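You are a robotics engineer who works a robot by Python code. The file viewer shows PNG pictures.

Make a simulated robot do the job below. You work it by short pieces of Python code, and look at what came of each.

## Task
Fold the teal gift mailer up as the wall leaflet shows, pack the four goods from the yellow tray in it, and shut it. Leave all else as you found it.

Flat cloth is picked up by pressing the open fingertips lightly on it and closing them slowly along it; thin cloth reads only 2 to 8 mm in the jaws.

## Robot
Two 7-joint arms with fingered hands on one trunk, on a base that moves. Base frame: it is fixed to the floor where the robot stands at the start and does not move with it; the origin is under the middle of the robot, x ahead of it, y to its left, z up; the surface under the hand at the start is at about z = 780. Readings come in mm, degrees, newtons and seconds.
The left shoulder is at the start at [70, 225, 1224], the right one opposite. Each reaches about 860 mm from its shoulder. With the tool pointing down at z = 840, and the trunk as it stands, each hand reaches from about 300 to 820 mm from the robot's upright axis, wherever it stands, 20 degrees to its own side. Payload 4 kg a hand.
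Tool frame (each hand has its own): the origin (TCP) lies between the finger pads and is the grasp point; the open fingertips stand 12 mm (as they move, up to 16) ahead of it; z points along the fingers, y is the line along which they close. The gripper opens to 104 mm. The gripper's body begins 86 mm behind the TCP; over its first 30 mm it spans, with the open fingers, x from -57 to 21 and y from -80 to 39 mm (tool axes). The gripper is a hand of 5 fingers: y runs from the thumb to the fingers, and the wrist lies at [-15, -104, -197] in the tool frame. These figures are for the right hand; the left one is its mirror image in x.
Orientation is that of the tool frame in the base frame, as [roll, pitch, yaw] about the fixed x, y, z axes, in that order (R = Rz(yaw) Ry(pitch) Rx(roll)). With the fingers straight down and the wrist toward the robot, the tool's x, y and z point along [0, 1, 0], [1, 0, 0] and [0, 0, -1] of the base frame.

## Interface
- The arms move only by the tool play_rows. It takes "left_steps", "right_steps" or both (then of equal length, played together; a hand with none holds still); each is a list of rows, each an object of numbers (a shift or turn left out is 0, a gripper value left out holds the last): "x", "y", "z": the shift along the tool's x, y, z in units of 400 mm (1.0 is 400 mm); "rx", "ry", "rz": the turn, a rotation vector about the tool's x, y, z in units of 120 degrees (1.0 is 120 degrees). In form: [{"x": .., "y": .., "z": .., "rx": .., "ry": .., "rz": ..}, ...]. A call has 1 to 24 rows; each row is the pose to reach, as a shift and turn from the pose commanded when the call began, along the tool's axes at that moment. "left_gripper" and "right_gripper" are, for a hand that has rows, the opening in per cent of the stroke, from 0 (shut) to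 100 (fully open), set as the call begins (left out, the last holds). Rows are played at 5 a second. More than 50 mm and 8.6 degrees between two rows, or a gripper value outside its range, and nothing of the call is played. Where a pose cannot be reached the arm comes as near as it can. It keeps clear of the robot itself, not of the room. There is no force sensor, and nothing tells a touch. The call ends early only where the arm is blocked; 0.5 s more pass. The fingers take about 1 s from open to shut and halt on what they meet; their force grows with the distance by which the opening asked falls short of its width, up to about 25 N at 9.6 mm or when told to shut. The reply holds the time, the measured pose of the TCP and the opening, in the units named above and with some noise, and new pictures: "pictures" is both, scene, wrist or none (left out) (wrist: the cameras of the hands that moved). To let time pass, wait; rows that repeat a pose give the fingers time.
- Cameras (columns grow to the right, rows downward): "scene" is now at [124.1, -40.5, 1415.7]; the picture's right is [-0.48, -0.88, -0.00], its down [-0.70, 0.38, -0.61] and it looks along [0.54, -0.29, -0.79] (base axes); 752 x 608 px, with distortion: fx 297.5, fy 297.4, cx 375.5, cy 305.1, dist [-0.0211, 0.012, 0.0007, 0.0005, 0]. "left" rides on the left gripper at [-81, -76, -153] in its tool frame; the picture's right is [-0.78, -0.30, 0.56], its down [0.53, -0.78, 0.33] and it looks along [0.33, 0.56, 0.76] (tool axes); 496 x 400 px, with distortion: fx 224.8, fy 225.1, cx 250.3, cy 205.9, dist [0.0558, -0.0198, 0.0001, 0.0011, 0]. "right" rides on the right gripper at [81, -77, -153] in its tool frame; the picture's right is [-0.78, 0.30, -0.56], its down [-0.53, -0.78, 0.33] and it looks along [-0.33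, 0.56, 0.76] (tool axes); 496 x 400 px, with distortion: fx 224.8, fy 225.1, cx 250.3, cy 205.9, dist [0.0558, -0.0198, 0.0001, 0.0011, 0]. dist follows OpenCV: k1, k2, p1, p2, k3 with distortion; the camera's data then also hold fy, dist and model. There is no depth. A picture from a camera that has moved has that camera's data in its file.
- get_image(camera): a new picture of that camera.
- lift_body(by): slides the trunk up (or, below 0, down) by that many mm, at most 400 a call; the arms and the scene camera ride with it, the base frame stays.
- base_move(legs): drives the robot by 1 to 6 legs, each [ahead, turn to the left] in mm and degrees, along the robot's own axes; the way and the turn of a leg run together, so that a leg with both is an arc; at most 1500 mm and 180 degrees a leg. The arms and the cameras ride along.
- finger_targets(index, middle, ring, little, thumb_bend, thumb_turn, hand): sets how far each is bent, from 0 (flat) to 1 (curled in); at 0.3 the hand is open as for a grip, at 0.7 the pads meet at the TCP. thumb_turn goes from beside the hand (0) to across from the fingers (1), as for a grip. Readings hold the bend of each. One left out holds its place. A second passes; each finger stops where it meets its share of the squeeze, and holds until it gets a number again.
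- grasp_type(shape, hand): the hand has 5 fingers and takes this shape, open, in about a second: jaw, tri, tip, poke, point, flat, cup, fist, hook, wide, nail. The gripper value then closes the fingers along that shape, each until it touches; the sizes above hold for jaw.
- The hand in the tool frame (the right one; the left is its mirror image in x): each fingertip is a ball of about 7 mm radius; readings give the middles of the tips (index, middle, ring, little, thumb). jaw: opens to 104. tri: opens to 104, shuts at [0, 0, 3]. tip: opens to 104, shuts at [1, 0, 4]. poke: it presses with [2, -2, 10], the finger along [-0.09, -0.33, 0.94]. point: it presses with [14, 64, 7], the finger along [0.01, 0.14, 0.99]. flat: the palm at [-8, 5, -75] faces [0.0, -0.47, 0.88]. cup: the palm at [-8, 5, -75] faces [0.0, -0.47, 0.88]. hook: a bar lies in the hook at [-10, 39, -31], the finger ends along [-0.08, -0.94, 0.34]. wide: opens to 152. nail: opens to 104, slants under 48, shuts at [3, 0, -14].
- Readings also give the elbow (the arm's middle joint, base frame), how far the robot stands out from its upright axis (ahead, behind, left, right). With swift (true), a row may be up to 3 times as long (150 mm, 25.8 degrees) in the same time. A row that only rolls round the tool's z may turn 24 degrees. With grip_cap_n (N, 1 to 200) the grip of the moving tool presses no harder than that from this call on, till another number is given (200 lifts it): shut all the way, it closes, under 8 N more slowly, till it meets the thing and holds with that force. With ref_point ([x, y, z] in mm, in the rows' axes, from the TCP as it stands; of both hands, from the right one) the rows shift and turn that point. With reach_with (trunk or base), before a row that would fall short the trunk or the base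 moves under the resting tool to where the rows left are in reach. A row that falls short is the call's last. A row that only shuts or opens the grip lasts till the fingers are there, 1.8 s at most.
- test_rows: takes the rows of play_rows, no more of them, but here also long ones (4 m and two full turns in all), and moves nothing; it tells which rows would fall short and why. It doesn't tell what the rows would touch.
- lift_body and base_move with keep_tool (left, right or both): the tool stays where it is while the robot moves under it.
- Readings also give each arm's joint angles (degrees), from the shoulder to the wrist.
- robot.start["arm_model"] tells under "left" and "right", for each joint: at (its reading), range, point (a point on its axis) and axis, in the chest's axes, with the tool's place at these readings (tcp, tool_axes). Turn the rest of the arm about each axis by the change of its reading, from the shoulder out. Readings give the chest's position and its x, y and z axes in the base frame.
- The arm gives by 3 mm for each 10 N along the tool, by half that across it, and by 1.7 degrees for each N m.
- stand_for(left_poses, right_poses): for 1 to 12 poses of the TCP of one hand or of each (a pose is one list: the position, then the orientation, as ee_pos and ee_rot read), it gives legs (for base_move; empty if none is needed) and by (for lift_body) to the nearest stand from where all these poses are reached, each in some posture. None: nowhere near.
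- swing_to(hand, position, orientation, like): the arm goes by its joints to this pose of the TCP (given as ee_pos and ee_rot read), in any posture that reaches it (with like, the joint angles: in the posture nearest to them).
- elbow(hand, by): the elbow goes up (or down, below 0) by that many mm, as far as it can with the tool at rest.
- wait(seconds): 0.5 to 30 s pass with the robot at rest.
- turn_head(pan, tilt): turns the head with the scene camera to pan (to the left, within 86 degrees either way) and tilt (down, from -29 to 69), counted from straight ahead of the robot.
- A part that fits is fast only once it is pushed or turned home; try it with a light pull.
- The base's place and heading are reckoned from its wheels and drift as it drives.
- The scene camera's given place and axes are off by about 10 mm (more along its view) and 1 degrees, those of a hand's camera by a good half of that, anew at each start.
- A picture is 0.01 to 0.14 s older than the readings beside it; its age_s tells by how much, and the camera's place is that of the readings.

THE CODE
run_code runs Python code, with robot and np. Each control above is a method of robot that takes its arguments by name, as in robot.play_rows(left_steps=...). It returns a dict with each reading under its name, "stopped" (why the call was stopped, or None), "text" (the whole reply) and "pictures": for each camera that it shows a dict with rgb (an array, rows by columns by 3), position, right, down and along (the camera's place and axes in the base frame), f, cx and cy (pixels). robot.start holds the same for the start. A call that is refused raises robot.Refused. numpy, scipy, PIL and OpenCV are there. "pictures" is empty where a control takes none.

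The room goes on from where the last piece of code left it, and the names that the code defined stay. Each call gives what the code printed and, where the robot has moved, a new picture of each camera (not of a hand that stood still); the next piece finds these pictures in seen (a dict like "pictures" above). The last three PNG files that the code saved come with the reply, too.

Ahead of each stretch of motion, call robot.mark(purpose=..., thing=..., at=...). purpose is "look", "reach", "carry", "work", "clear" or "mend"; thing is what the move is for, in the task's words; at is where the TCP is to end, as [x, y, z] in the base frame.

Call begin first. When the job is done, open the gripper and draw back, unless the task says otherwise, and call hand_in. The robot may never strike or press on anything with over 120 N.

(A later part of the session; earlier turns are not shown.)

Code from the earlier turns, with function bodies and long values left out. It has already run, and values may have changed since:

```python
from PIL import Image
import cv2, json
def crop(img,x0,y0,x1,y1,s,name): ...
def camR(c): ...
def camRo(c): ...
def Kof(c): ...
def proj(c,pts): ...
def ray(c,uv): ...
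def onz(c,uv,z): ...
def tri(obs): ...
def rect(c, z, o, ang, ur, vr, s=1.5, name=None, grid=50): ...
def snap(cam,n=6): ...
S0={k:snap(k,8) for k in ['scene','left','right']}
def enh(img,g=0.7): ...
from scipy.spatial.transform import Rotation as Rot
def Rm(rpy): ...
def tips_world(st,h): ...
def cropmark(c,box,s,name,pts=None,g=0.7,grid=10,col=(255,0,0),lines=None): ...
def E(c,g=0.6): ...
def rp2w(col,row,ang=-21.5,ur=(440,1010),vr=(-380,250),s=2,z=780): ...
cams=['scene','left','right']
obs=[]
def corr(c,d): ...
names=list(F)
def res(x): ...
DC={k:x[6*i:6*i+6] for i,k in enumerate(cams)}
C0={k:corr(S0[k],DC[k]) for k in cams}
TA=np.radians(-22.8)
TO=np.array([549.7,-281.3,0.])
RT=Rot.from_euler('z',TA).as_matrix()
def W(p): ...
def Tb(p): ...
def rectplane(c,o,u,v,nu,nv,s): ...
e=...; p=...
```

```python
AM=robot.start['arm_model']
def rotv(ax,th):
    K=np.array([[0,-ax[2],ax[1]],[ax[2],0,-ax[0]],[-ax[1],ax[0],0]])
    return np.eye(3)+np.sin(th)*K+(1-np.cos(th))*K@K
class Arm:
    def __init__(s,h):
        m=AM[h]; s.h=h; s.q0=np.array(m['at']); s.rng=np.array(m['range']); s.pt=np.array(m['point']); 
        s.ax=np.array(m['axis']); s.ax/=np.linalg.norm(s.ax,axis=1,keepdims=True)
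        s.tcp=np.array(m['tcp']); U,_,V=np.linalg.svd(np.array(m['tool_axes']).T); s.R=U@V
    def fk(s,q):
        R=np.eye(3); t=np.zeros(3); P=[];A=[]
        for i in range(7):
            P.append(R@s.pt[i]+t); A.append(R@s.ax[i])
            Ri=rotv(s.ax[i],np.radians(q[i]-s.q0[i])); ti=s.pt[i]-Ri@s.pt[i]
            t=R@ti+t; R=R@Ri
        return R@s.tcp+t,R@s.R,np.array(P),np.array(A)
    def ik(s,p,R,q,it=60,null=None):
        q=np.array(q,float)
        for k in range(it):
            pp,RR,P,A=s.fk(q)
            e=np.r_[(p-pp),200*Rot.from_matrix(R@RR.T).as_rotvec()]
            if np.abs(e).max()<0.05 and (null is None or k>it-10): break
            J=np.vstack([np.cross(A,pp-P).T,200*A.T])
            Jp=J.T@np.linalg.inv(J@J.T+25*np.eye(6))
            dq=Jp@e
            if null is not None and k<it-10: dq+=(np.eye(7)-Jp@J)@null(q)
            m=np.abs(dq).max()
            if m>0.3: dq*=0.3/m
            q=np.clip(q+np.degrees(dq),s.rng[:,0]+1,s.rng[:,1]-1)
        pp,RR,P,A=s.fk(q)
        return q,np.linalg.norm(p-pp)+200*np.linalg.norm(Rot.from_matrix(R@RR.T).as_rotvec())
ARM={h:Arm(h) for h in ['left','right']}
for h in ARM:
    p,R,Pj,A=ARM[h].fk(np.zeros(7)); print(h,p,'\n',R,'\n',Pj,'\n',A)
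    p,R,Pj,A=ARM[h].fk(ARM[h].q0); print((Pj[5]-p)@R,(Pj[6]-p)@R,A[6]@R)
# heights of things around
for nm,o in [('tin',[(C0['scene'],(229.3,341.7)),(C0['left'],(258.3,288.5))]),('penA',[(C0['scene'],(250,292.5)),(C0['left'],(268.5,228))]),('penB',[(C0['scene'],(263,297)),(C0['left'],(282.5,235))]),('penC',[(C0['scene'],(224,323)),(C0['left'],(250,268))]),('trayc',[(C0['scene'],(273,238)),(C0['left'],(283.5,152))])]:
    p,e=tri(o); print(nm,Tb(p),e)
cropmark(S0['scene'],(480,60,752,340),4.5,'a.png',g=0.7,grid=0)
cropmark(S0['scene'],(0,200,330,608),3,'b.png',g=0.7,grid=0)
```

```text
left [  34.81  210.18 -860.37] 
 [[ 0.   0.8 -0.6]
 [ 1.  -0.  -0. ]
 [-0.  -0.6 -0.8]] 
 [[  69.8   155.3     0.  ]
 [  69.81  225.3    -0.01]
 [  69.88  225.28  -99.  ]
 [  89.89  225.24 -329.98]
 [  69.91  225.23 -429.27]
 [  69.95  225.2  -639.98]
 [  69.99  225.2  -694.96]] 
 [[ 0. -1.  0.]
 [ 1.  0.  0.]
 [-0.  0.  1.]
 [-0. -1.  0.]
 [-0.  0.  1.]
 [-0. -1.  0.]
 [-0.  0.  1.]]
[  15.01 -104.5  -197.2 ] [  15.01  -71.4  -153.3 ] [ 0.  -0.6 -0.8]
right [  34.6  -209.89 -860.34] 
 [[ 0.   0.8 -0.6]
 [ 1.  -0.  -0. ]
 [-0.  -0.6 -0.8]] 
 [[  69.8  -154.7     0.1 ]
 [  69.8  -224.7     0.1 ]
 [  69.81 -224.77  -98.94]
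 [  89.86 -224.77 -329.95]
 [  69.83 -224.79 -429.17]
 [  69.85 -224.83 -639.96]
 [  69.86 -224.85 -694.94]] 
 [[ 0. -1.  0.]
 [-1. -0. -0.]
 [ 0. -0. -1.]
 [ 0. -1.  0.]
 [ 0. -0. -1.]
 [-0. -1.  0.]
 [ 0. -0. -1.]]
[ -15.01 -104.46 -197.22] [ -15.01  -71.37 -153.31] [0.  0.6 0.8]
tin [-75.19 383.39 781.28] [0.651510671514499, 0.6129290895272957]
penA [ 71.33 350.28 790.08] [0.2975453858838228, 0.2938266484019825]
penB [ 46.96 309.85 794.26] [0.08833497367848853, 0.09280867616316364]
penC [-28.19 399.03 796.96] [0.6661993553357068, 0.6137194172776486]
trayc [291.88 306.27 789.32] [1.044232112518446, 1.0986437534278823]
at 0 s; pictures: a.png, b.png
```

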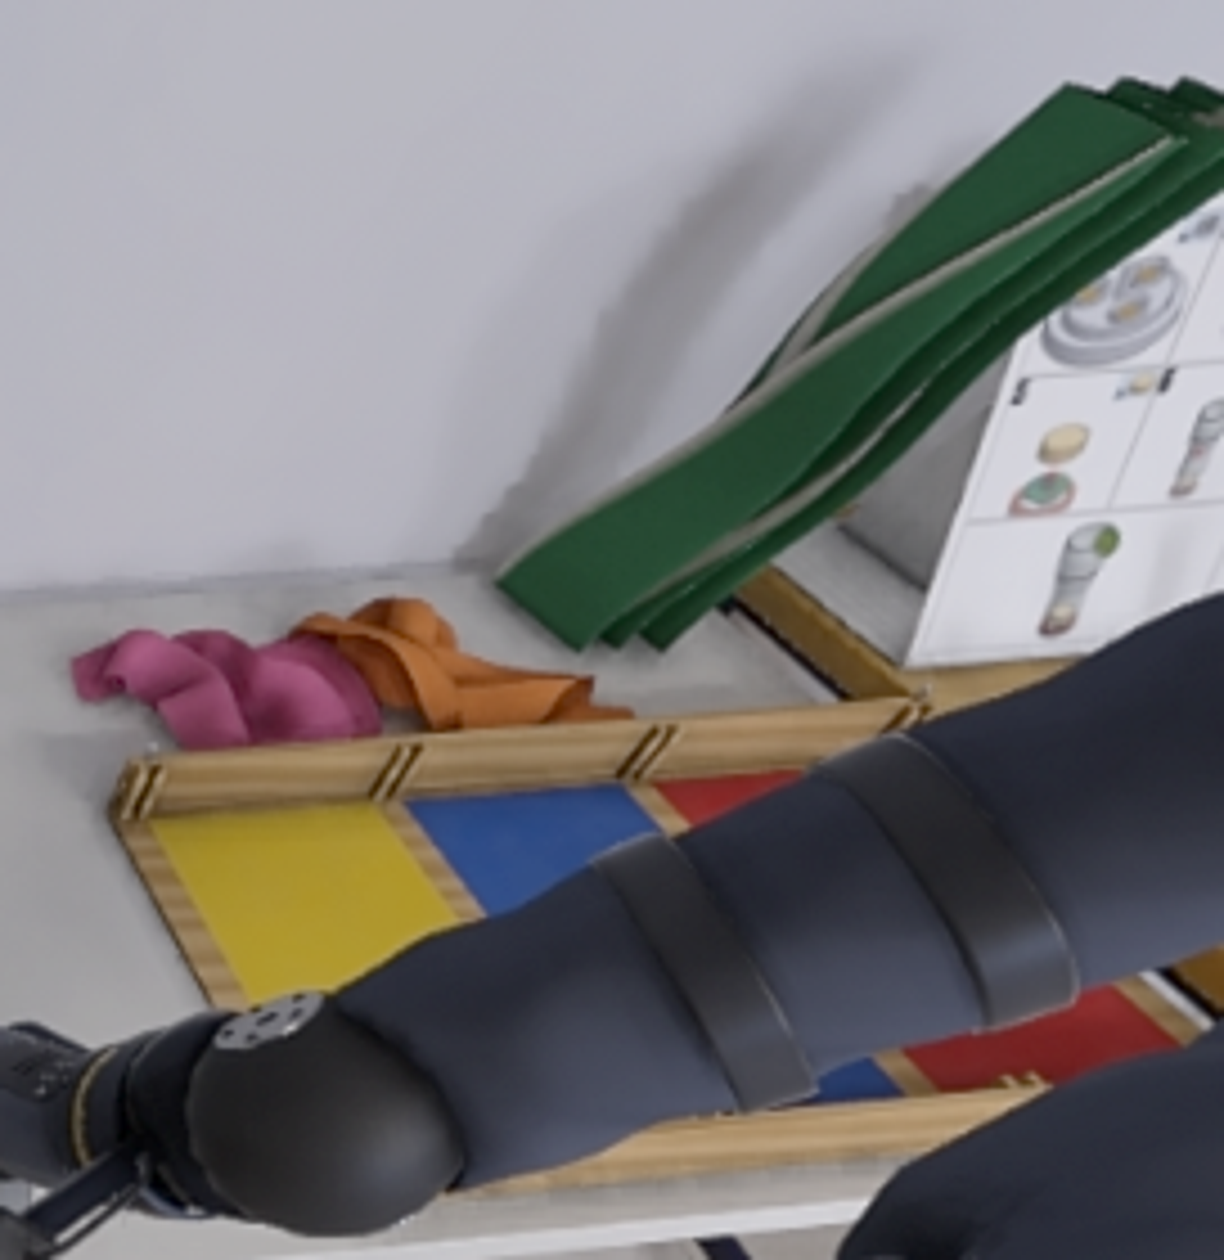

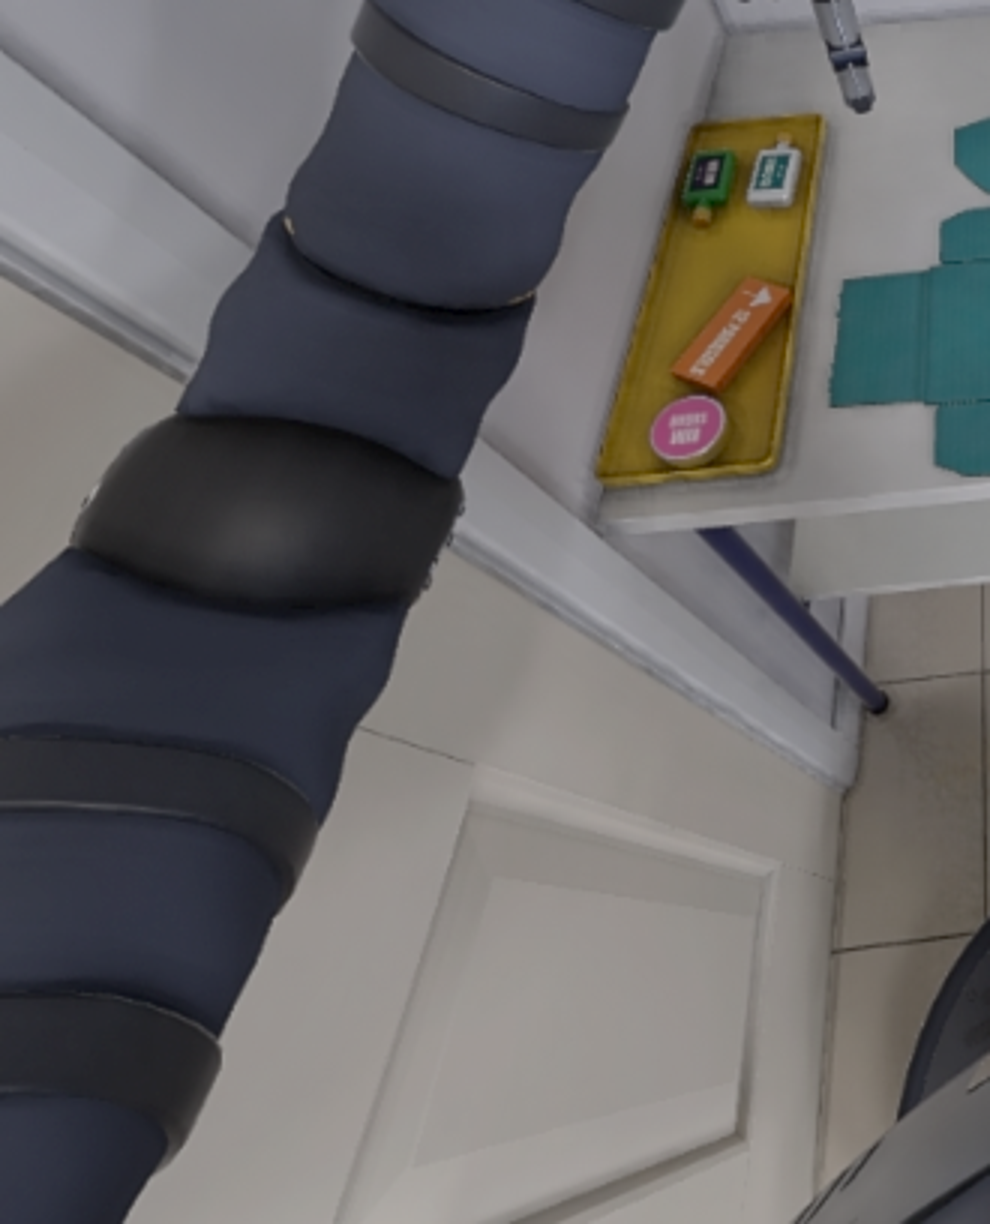

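```python
LOG=[]
def show(r,keys=('ee_pos','ee_rot','grip_width','bend','fingertips','joint angles','elbow'),hands=('left','right')):
    print('stopped:',r['stopped'],'t',r.get('time_s'))
    for h in hands:
        print(h,{k:r.get(h+'_'+k) for k in keys})
    print('base',r.get('robot x, y, heading'),'chest',r.get('chest position'),'out',r.get('stands out'))
robot.mark(purpose='reach',thing='teal gift mailer',at=[495,-260,900])
r=robot.base_move(legs=[[0,-22.8]]); show(r); Sa=r['pictures']['scene']
r=robot.turn_head(pan=0,tilt=56)
r=robot.grasp_type(shape='point',hand='left')
r=robot.grasp_type(shape='point',hand='right'); show(r)
ST=r
S1={k:snap(k,6) for k in cams}
```

```text
stopped: None t 2.0
left {'ee_pos': [484.9, -304.0, 1131.0], 'ee_rot': [-179.9, -0.1, 67.7], 'grip_width': 103.7, 'bend': [0.3, 0.3, 0.3, 0.3, 0.3, 0.97], 'fingertips': [[-5.8, 58.0, 2.7], [10.8, 58.6, 4.1], [27.7, 61.1, -0.1], [42.3, 56.8, -19.3], [0.7, -58.8, 1.8]], 'joint angles': [71.7, -10.6, -46.9, 82.9, 19.9, -113.3, 53.2], 'elbow': [408.1, -7.0, 1133.3]}
right {'ee_pos': [170.6, -444.1, 899.6], 'ee_rot': [-179.9, -0.1, 67.6], 'grip_width': 103.6, 'bend': [0.3, 0.3, 0.3, 0.3, 0.3, 0.97], 'fingertips': [[6.2, 59.0, 3.6], [-11.0, 59.0, 3.6], [-28.5, 58.9, 0.1], [-42.8, 57.1, -18.2], [0.3, -58.7, 1.8]], 'joint angles': [-8.3, 109.4, -40.2, 143.4, 4.3, -40.0, 101.5], 'elbow': [-113.6, -539.3, 1319.3]}
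base [-0.5, -1.2, -22.4] chest [-0.3, -1.6, 1223.7] out [641.0, 270.0, 308.0, 618.0]
stopped: None t 6.5
left {'ee_pos': [487.4, -303.6, 1130.4], 'ee_rot': [-179.9, 0.0, 67.7], 'grip_width': 0.0, 'bend': [0.29, 1.0, 1.0, 1.0, 0.99, 0.87], 'fingertips': [[-14.7, 62.9, 0.1], [8.6, -7.2, -57.2], [24.5, -8.5, -63.7], [37.8, -10.1, -66.2], [-17.2, 31.2, -27.3]], 'joint angles': [71.7, -10.6, -46.9, 82.9, 19.9, -113.3, 53.2], 'elbow': [408.1, -7.0, 1133.3]}
right {'ee_pos': [170.8, -443.7, 899.7], 'ee_rot': [-179.9, 0.0, 67.6], 'grip_width': 0.1, 'bend': [0.26, 0.96, 0.98, 0.95, 1.0, 0.58], 'fingertips': [[13.5, 65.8, -1.3], [-9.8, -8.0, -52.3], [-25.0, -9.4, -59.1], [-37.4, -9.7, -60.4], [18.2, 33.4, -26.2]], 'joint angles': [-8.3, 109.4, -40.2, 143.4, 4.2, -40.0, 101.5], 'elbow': [-113.6, -539.3, 1319.3]}
base [-0.5, -1.2, -22.4] chest [0.1, -1.1, 1223.7] out [637.0, 270.0, 308.0, 618.0]
at 7 s; pictures: scene, right, left
```

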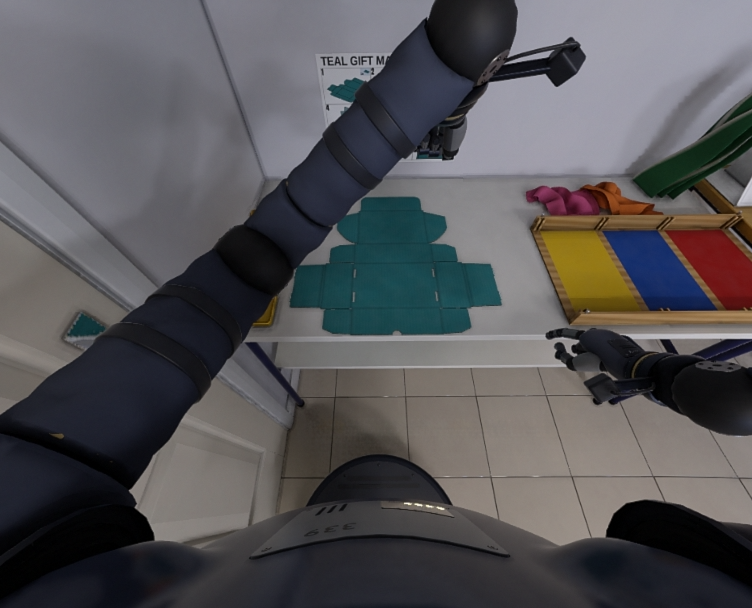

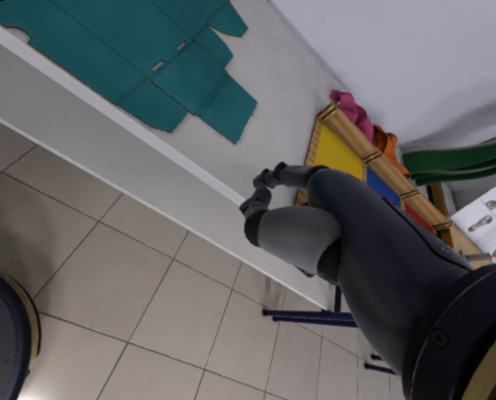

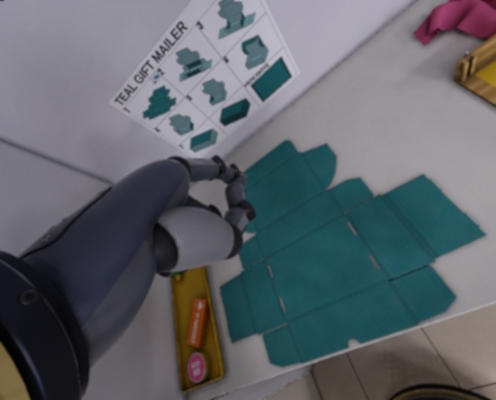

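```python
C1={k:corr(S1[k],DC[k]) for k in cams}
rectplane(E(C1['left'],0.8),(486,220,1160),(0,-1,0),(0,0,-1),460,340,3).save('a.png')
rectplane(E(C1['scene'],0.8),(486,220,1160),(0,-1,0),(0,0,-1),230,170,5).save('b.png')
cropmark(S1['scene'],(0,250,200,450),5,'c.png',g=0.7,grid=0)
```

```text
at 7 s; pictures: a.png, b.png, c.png
```

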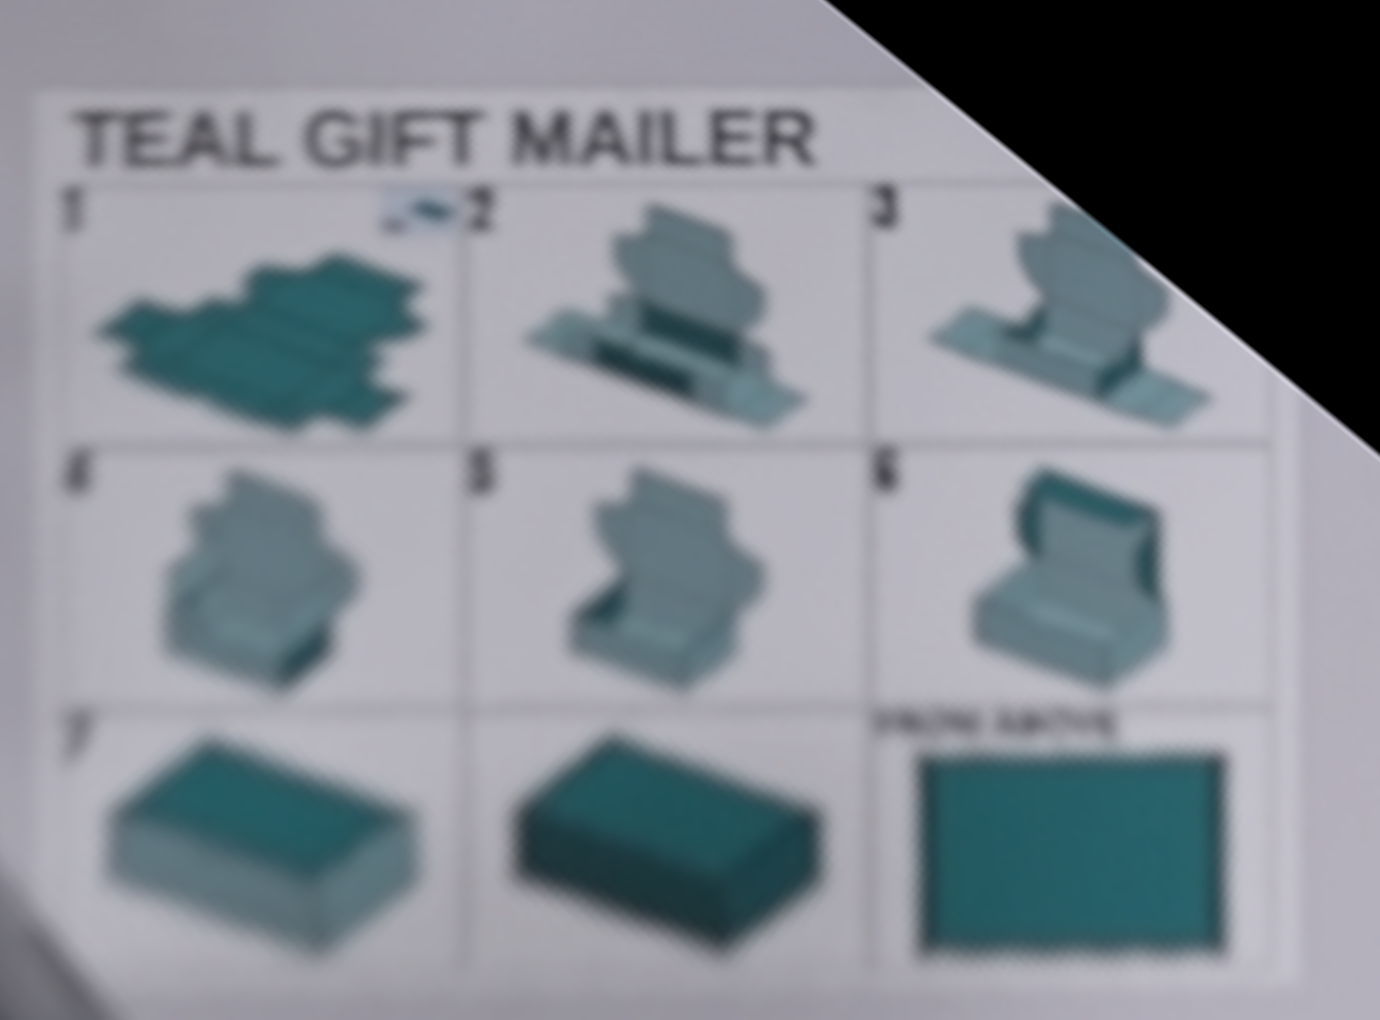

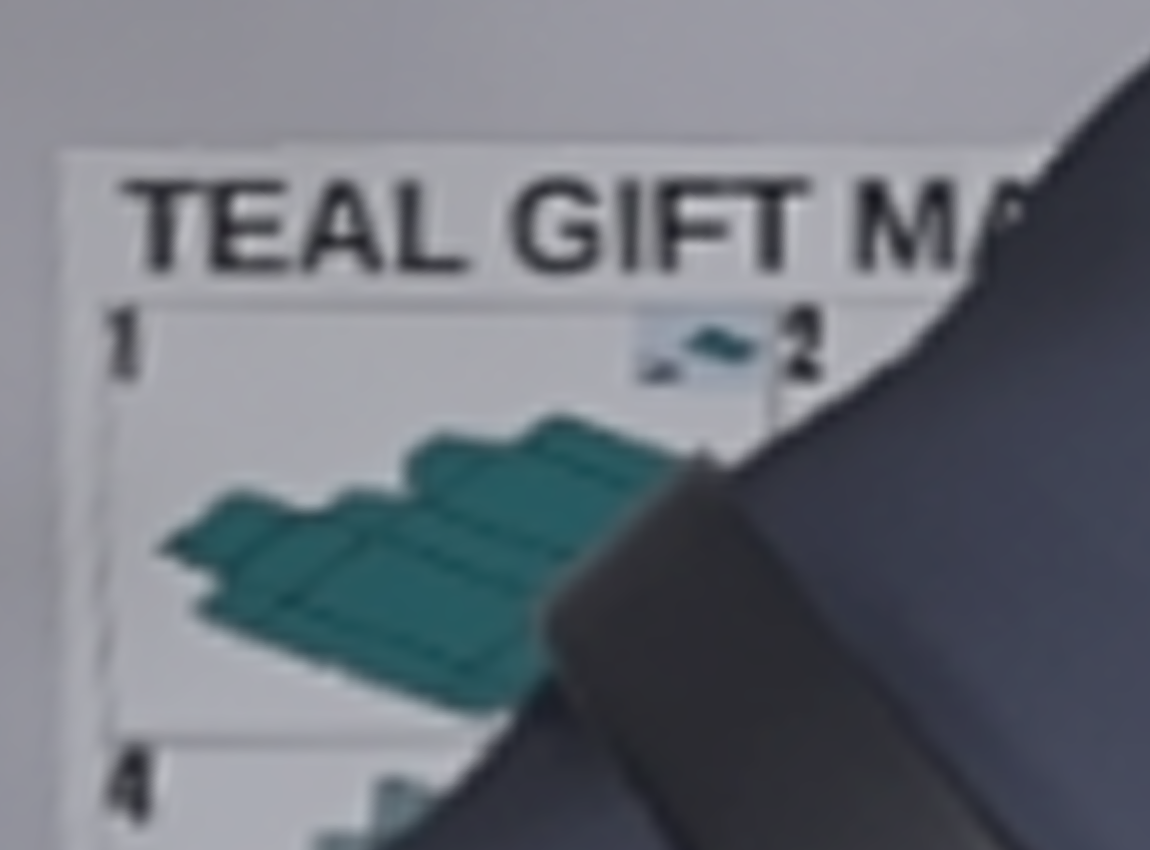

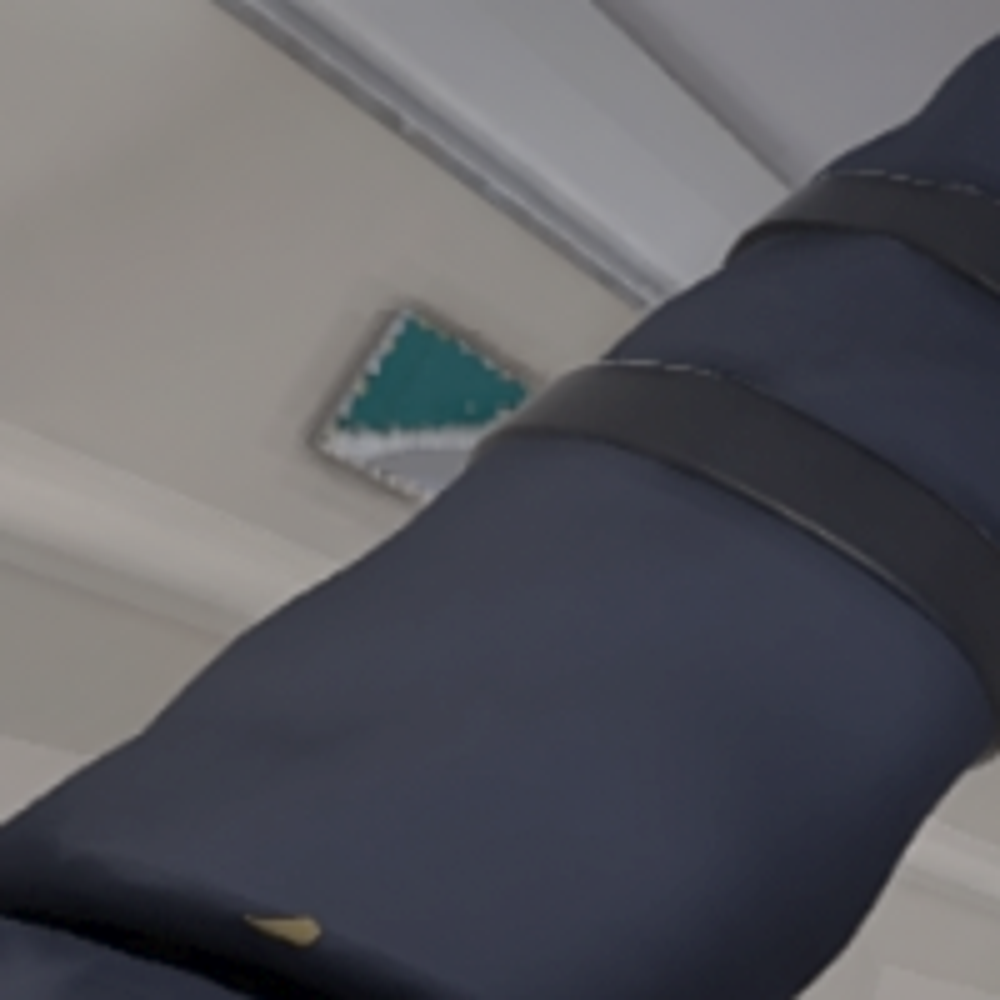

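```python
TH=1.6
def mir(poly,sa=1,sb=1): return [(a*sa,b*sb) for a,b in poly]
ear=[(77,110.5),(77,180),(131,180),(144.5,157),(147,110.5)]
dust=[(153,102.5),(155,113),(165,130),(185,149),(215,168),(265,168),(288,102.5)]
PAN={ # name: parent, hinge point, hinge axis (positive folds up), polygon
'base':(None,None,None,[(-74.5,-113),(74.5,-113),(74.5,113),(-74.5,113)]),
'front':('base',(-74.5,0),(0,1,0),[(-74.5,-111),(-74.5,111),(-149,111),(-149,-111)]),
'back':('base',(74.5,0),(0,-1,0),[(74.5,-110.5),(149.7,-110.5),(149.7,110.5),(74.5,110.5)]),
'lid':('back',(149.7,0),(0,-1,0),[(149.7,-102.5),(296.5,-102.5),(296.5,102.5),(149.7,102.5)]),
'tuck':('lid',(296.5,0),(0,-1,0),[(296.5,-96),(345,-96),(358,-90),(364,-78),(364,78),(358,90),(345,96),(296.5,96)])}
for S,s in (('L',1),('R',-1)):
    PAN['earF'+S]=('front',(0,110.5*s),(s,0,0),mir(ear,-1,s))
    PAN['earB'+S]=('back',(0,110.5*s),(s,0,0),mir(ear,1,s))
    PAN['dust'+S]=('lid',(0,102.5*s),(s,0,0),mir(dust,1,s))
    PAN['out'+S]=('base',(0,113*s),(s,0,0),mir([(-74.5,113),(74.5,113),(74.5,189),(-74.5,189)],1,s))
    PAN['rim'+S]=('out'+S,(0,189*s),(s,0,0),mir([(-71,189),(71,189),(71,196),(-71,196)],1,s))
    PAN['in'+S]=('rim'+S,(0,196*s),(s,0,0),mir([(-71,196),(71,196),(67.5,268.5),(-67.5,268.5)],1,s))
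ZT=777.4
def box_frames(B):
    # B: a,b,yaw (table frame), optional tilt about the table edge, and panel angles
    R0=Rot.from_euler('z',B.get('yaw',0),degrees=True).as_matrix(); t0=np.array([B.get('a',0),B.get('b',0),ZT+TH/2+B.get('dz',0)])
    if B.get('tilt',0):
        Rt=rotv([0,-1,0],np.radians(B['tilt'])); pv=np.array([-153,0,ZT]); R0=Rt@R0; t0=Rt@(t0-pv)+pv
    if B.get('roll',0):
        R0=R0@rotv([1,0,0],np.radians(B['roll']))
    Fm={'base':(R0,t0)}
    for n,(par,hp,ax,poly) in PAN.items():
        if par is None: continue
        Rp,tp=Fm[par]; Ri=rotv(ax,np.radians(B.get(n,0))); hp=np.array([*hp,0.])
        Fm[n]=(Rp@Ri,Rp@(hp-Ri@hp)+tp)
    return Fm
def box_polys(B,off=0):
    Fm=box_frames(B)
    return {n:np.c_[np.array(PAN[n][3],float),np.full(len(PAN[n][3]),off)]@Fm[n][0].T+Fm[n][1] for n in PAN}
def bpt(B,n,a,b,z=0):
    R,t=box_frames(B)[n]; return R@np.array([a,b,z],float)+t
def box_lines(B,only=None):
    return [W(np.vstack([p,p[:1]])) for n,p in box_polys(B).items() if only is None or n in only]
def teal(c):
    im=np.asarray(c['rgb'],float); im=cv2.GaussianBlur(im,(0,0),0.6)
    return (im[...,1]+im[...,2]-2*im[...,0])/(im.sum(2)/3+8)
def outline_pts():
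    P=box_polys({},TH/2); out=[]
    def seg(n,i,j,k=6):
        a,b=P[n][i],P[n][j]; cen=P[n].mean(0); d=(b-a)/np.linalg.norm(b-a); nn=np.array([-d[1],d[0],0]); nn*=np.sign(nn@(a-cen))
        for t in np.linspace(.15,.85,k): out.append((a+t*(b-a),nn))
    for S in 'LR':
        seg('in'+S,1,2);seg('in'+S,3,0);seg('in'+S,2,3);seg('dust'+S,4,5);seg('dust'+S,5,6)
        for e in 'FB': seg('ear'+e+S,1,2);seg('ear'+e+S,3,4,3)
    seg('tuck',0,1);seg('tuck',3,4);seg('tuck',6,7);seg('front',2,3,8)
    return out
from scipy.ndimage import map_coordinates
def find_edges(c,pts,rng=8):
    tl=teal(c); g=np.asarray(c['rgb'],float); res=[]
    for p,nn in pts:
        s=np.arange(-rng,rng+.01,.25); uv=proj(c,W(p+s[:,None]*nn))
        if uv.min()<2 or uv[:,0].max()>tl.shape[1]-3 or uv[:,1].max()>tl.shape[0]-3: continue
        v=map_coordinates(tl,[uv[:,1],uv[:,0]],order=1); red=map_coordinates(g[...,0],[uv[:,1],uv[:,0]],order=1)
        if v[0]<0.6 or v[-1]>0.2 or red[-1]<70: continue
        m=(red[0]+red[-1])/2; i=np.argmax(red>m); f=(m-red[i-1])/(red[i]-red[i-1]); res.append((p,nn,uv[i-1]+f*(uv[i]-uv[i-1]),s[i-1]+.25*f))
    return res
OP=outline_pts()
for nm,C in (('0',C0),('1',C1)):
    for k in cams:
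        e=find_edges(C[k],OP,10)
        A=np.array([[nn[0],nn[1],-p[1]*nn[0]+p[0]*nn[1],1] for p,nn,uv,s in e]); y=np.array([s for *_,s in e])
        x=np.linalg.lstsq(A,y,rcond=None)[0]; print(nm,k,len(e),x[:2],np.degrees(x[2]),x[3],np.std(A@x-y))
cropmark(C1['scene'],(270,180,520,350),5,'a.png',lines=box_lines({}),grid=0)
cropmark(C1['left'],(200,130,496,380),4,'b.png',lines=box_lines({}),grid=0)
d=ray(C1['scene'],[(81,311),(62,338)])@RT; o=Tb(C1['scene']['position']); print([o+dd*(455-o[1])/dd[1] for dd in d])
```

```text
0 scene 112 [ 0.43 -0.  ] -0.036008294845403 1.8095513510257193 0.8206274454592365
0 left 68 [ 0.33 -0.09] -0.033074526386975396 1.4200019694563832 0.7912790313952547
0 right 87 [-0.42  0.13] 0.014955899848990838 1.2871758541610647 0.5201057907521278
1 scene 114 [0.33 3.07] 0.23796595947279603 1.751789929237419 0.9979326227241944
1 left 101 [-0.46  3.37] 0.16665968367899248 0.8924286738618036 1.0138775255836299
1 right 51 [0.01 3.04] 0.27668013092169774 1.7640847481532578 0.4651747030752304
[array([-265.18,  455.  , 1070.25]), array([-307.15,  455.  , 1071.69])]
at 7 s; pictures: a.png, b.png
```

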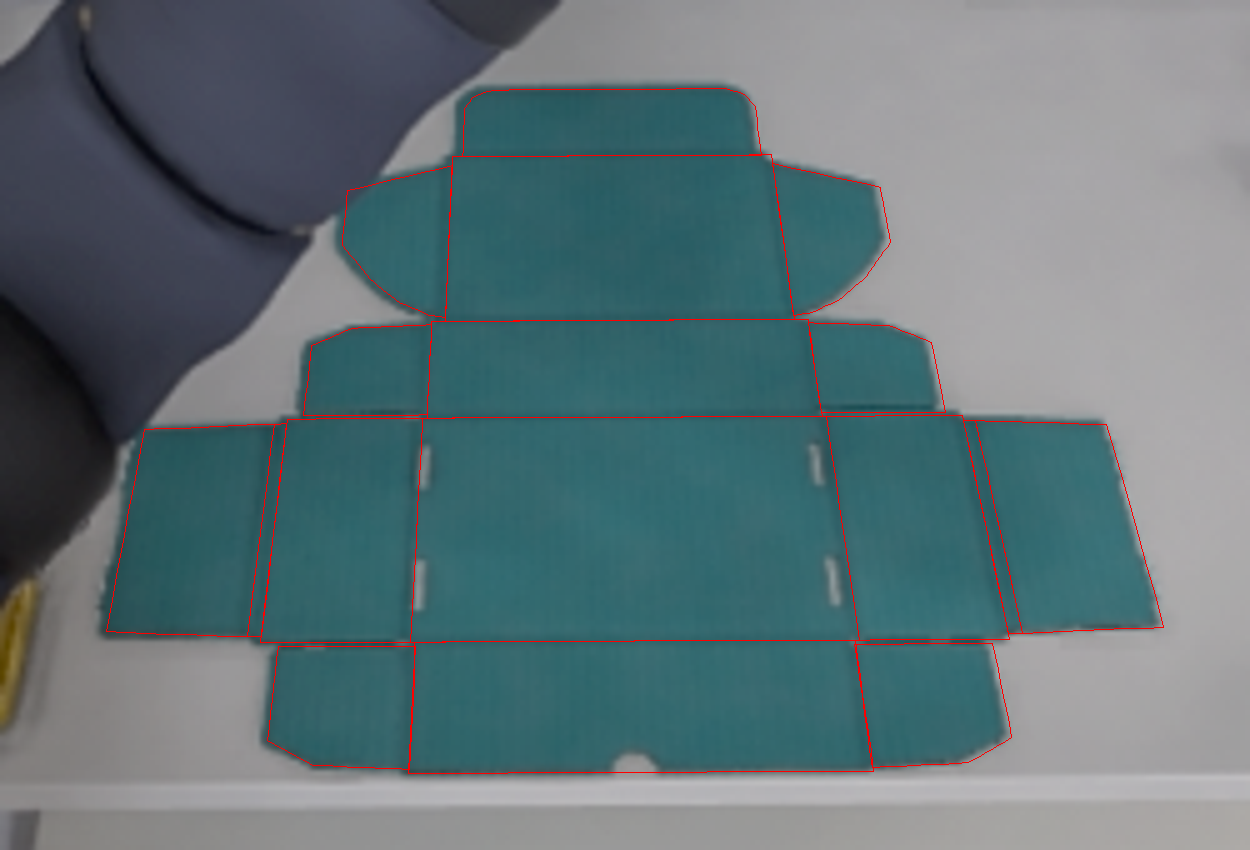

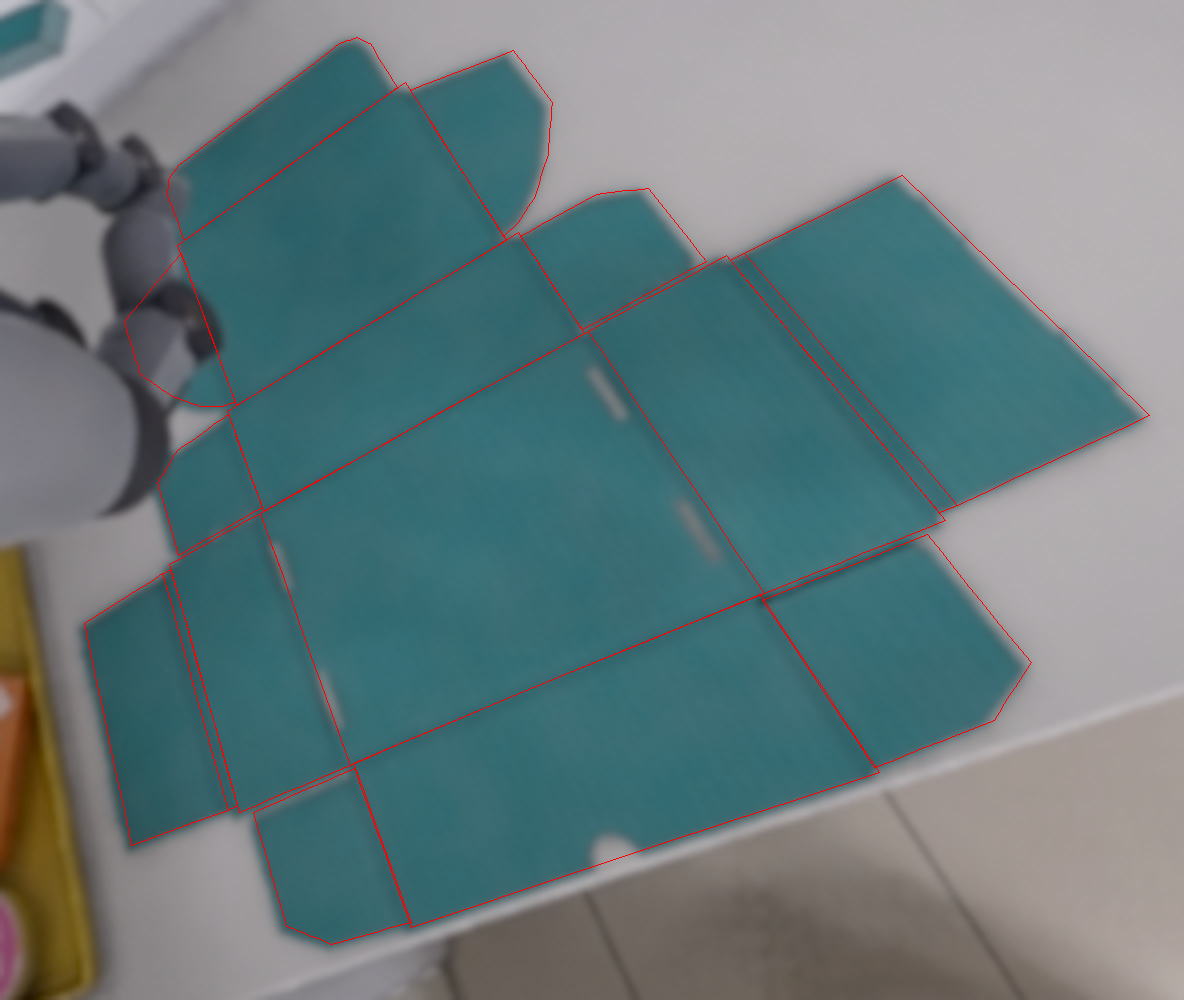

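```python
TO=TO+RT@np.array([0,3.1,0]); TA+=np.radians(0.23); RT=Rot.from_euler('z',TA).as_matrix()
def toolpts(st,h,P):
    P=np.array(P,float).reshape(-1,3)
    if h=='left': P=P*np.array([-1,1,1])
    return np.array(st[h+'_ee_pos'])+P@Rm(st[h+'_ee_rot']).T
cropmark(C1['scene'],(535,310,735,430),7,'a.png',g=0.5,pts=toolpts(ST,'right',[(14.7,62.9,0),(17.2,31.2,-27.3),(-15,-104.5,-197),(-15,-71.4,-153),(81,-77,-153)]))
cropmark(C1['right'],(225,145,405,305),7,'b.png',g=0.5,pts=toolpts(ST,'right',[(14.7,62.9,0),(17.2,31.2,-27.3)]))
```

```text
at 7 s; pictures: a.png, b.png
```

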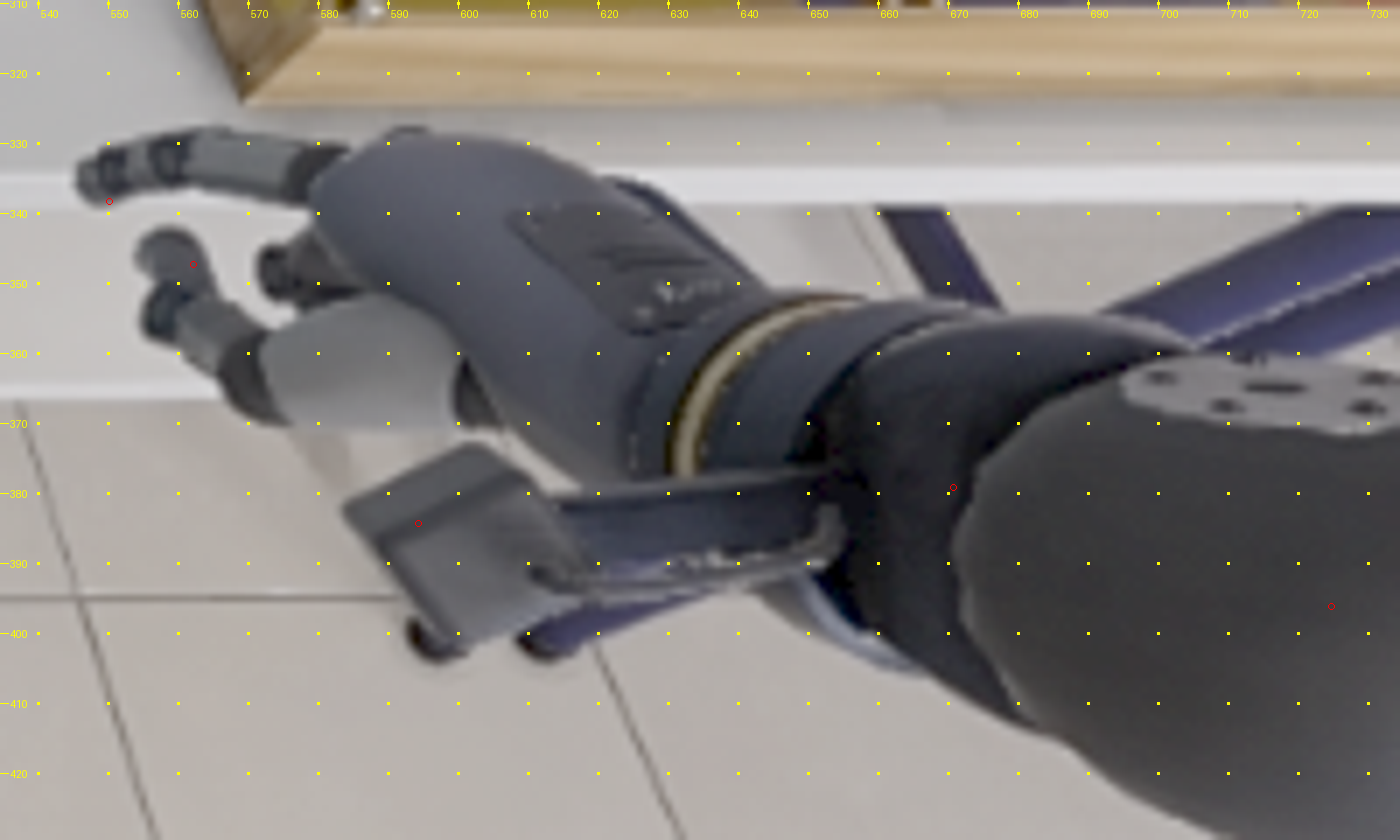

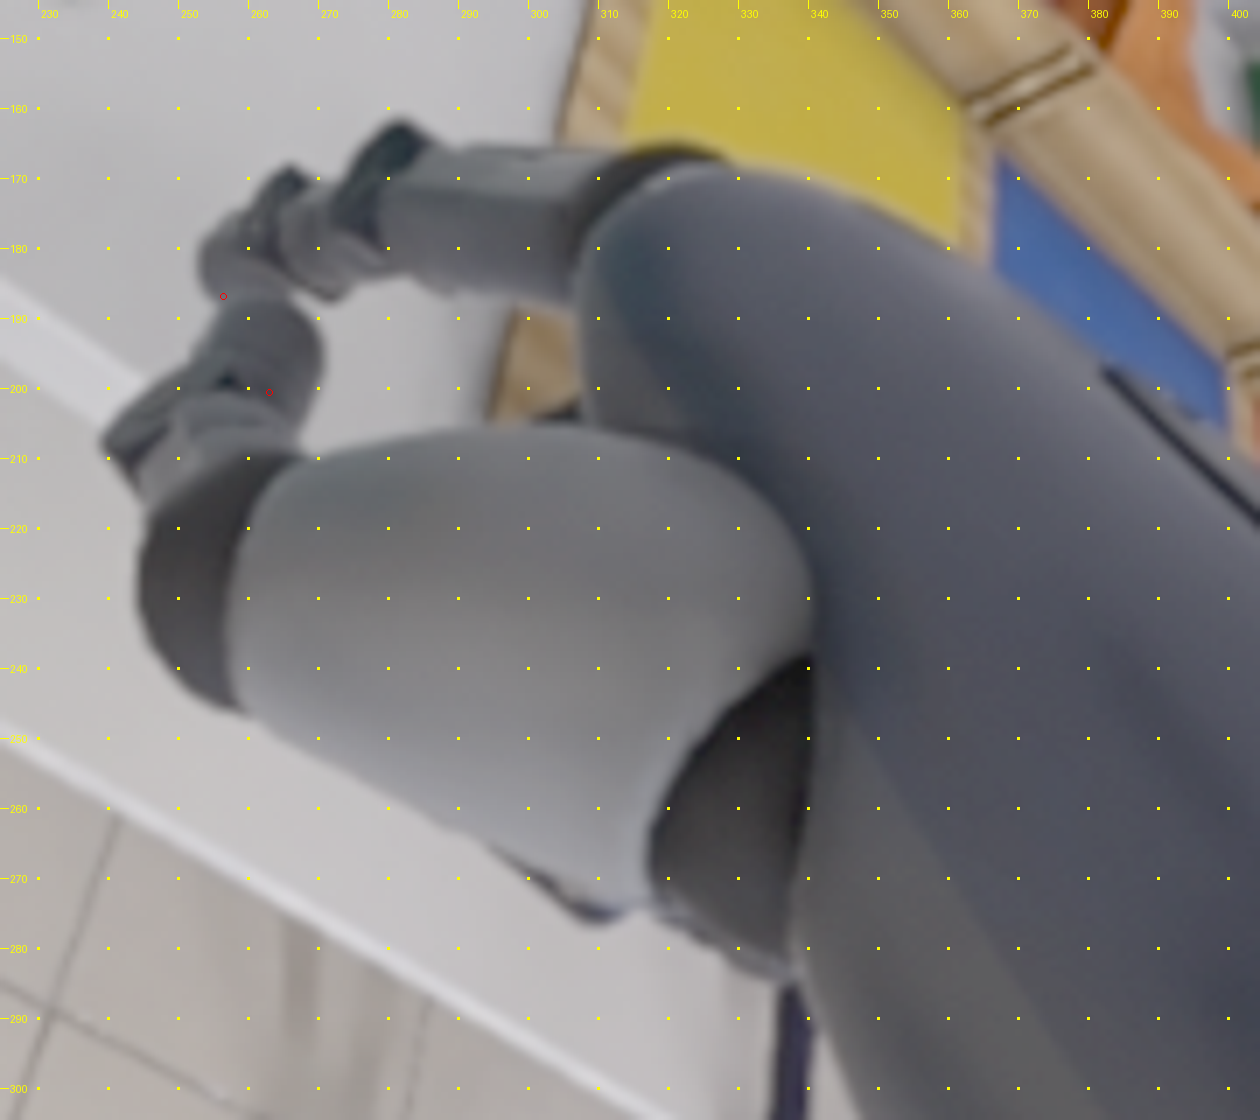

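```python
Rr=Rm(ST['right_ee_rot']); pr=np.array(ST['right_ee_pos'])
for nm,a,b in [('itip',(548.8,335.3),(259,182)),('iDIP',(551.5,334),(267,178)),('iPIP',(559,332.5),(279,175)),('iMCP',(580,334.5),(320,178)),('ttip',(558.5,346.5),(262,196)),('tIP',(560,354),(253,209)),('tMCP',(572,363.5),(261,228)),('tbase',(603,363),(337,258))]:
    p,e=tri([(C1['scene'],a),(C1['right'],b)]); print(nm,(p-pr)@Rr,np.round(e,1))
print(toolpts(ST,'right',[(0,0,0)]),np.array(ST['right_fingertips']))
```

```text
itip [14.27 70.    0.54] [0.3 0.6]
iDIP [ 15.4   66.54 -12.81] [1.1 2.1]
iPIP [ 14.94  58.37 -33.04] [0.8 1.5]
iMCP [ 12.38  30.32 -77.85] [1.2 2.7]
ttip [ 20.    34.66 -25.41] [0.9 1.9]
tIP [ 22.02  20.65 -23.67] [0.5 1.1]
tMCP [ 26.38  -8.36 -51.7 ] [0.8 2.2]
tbase [ 11.83 -27.28 -96.05] [0.8 2.5]
[[ 170.8 -443.7  899.7]] [[ 13.5  65.8  -1.3]
 [ -9.8  -8.  -52.3]
 [-25.   -9.4 -59.1]
 [-37.4  -9.7 -60.4]
 [ 18.2  33.4 -26.2]]
at 7 s; pictures: none, as the robot has not moved
```

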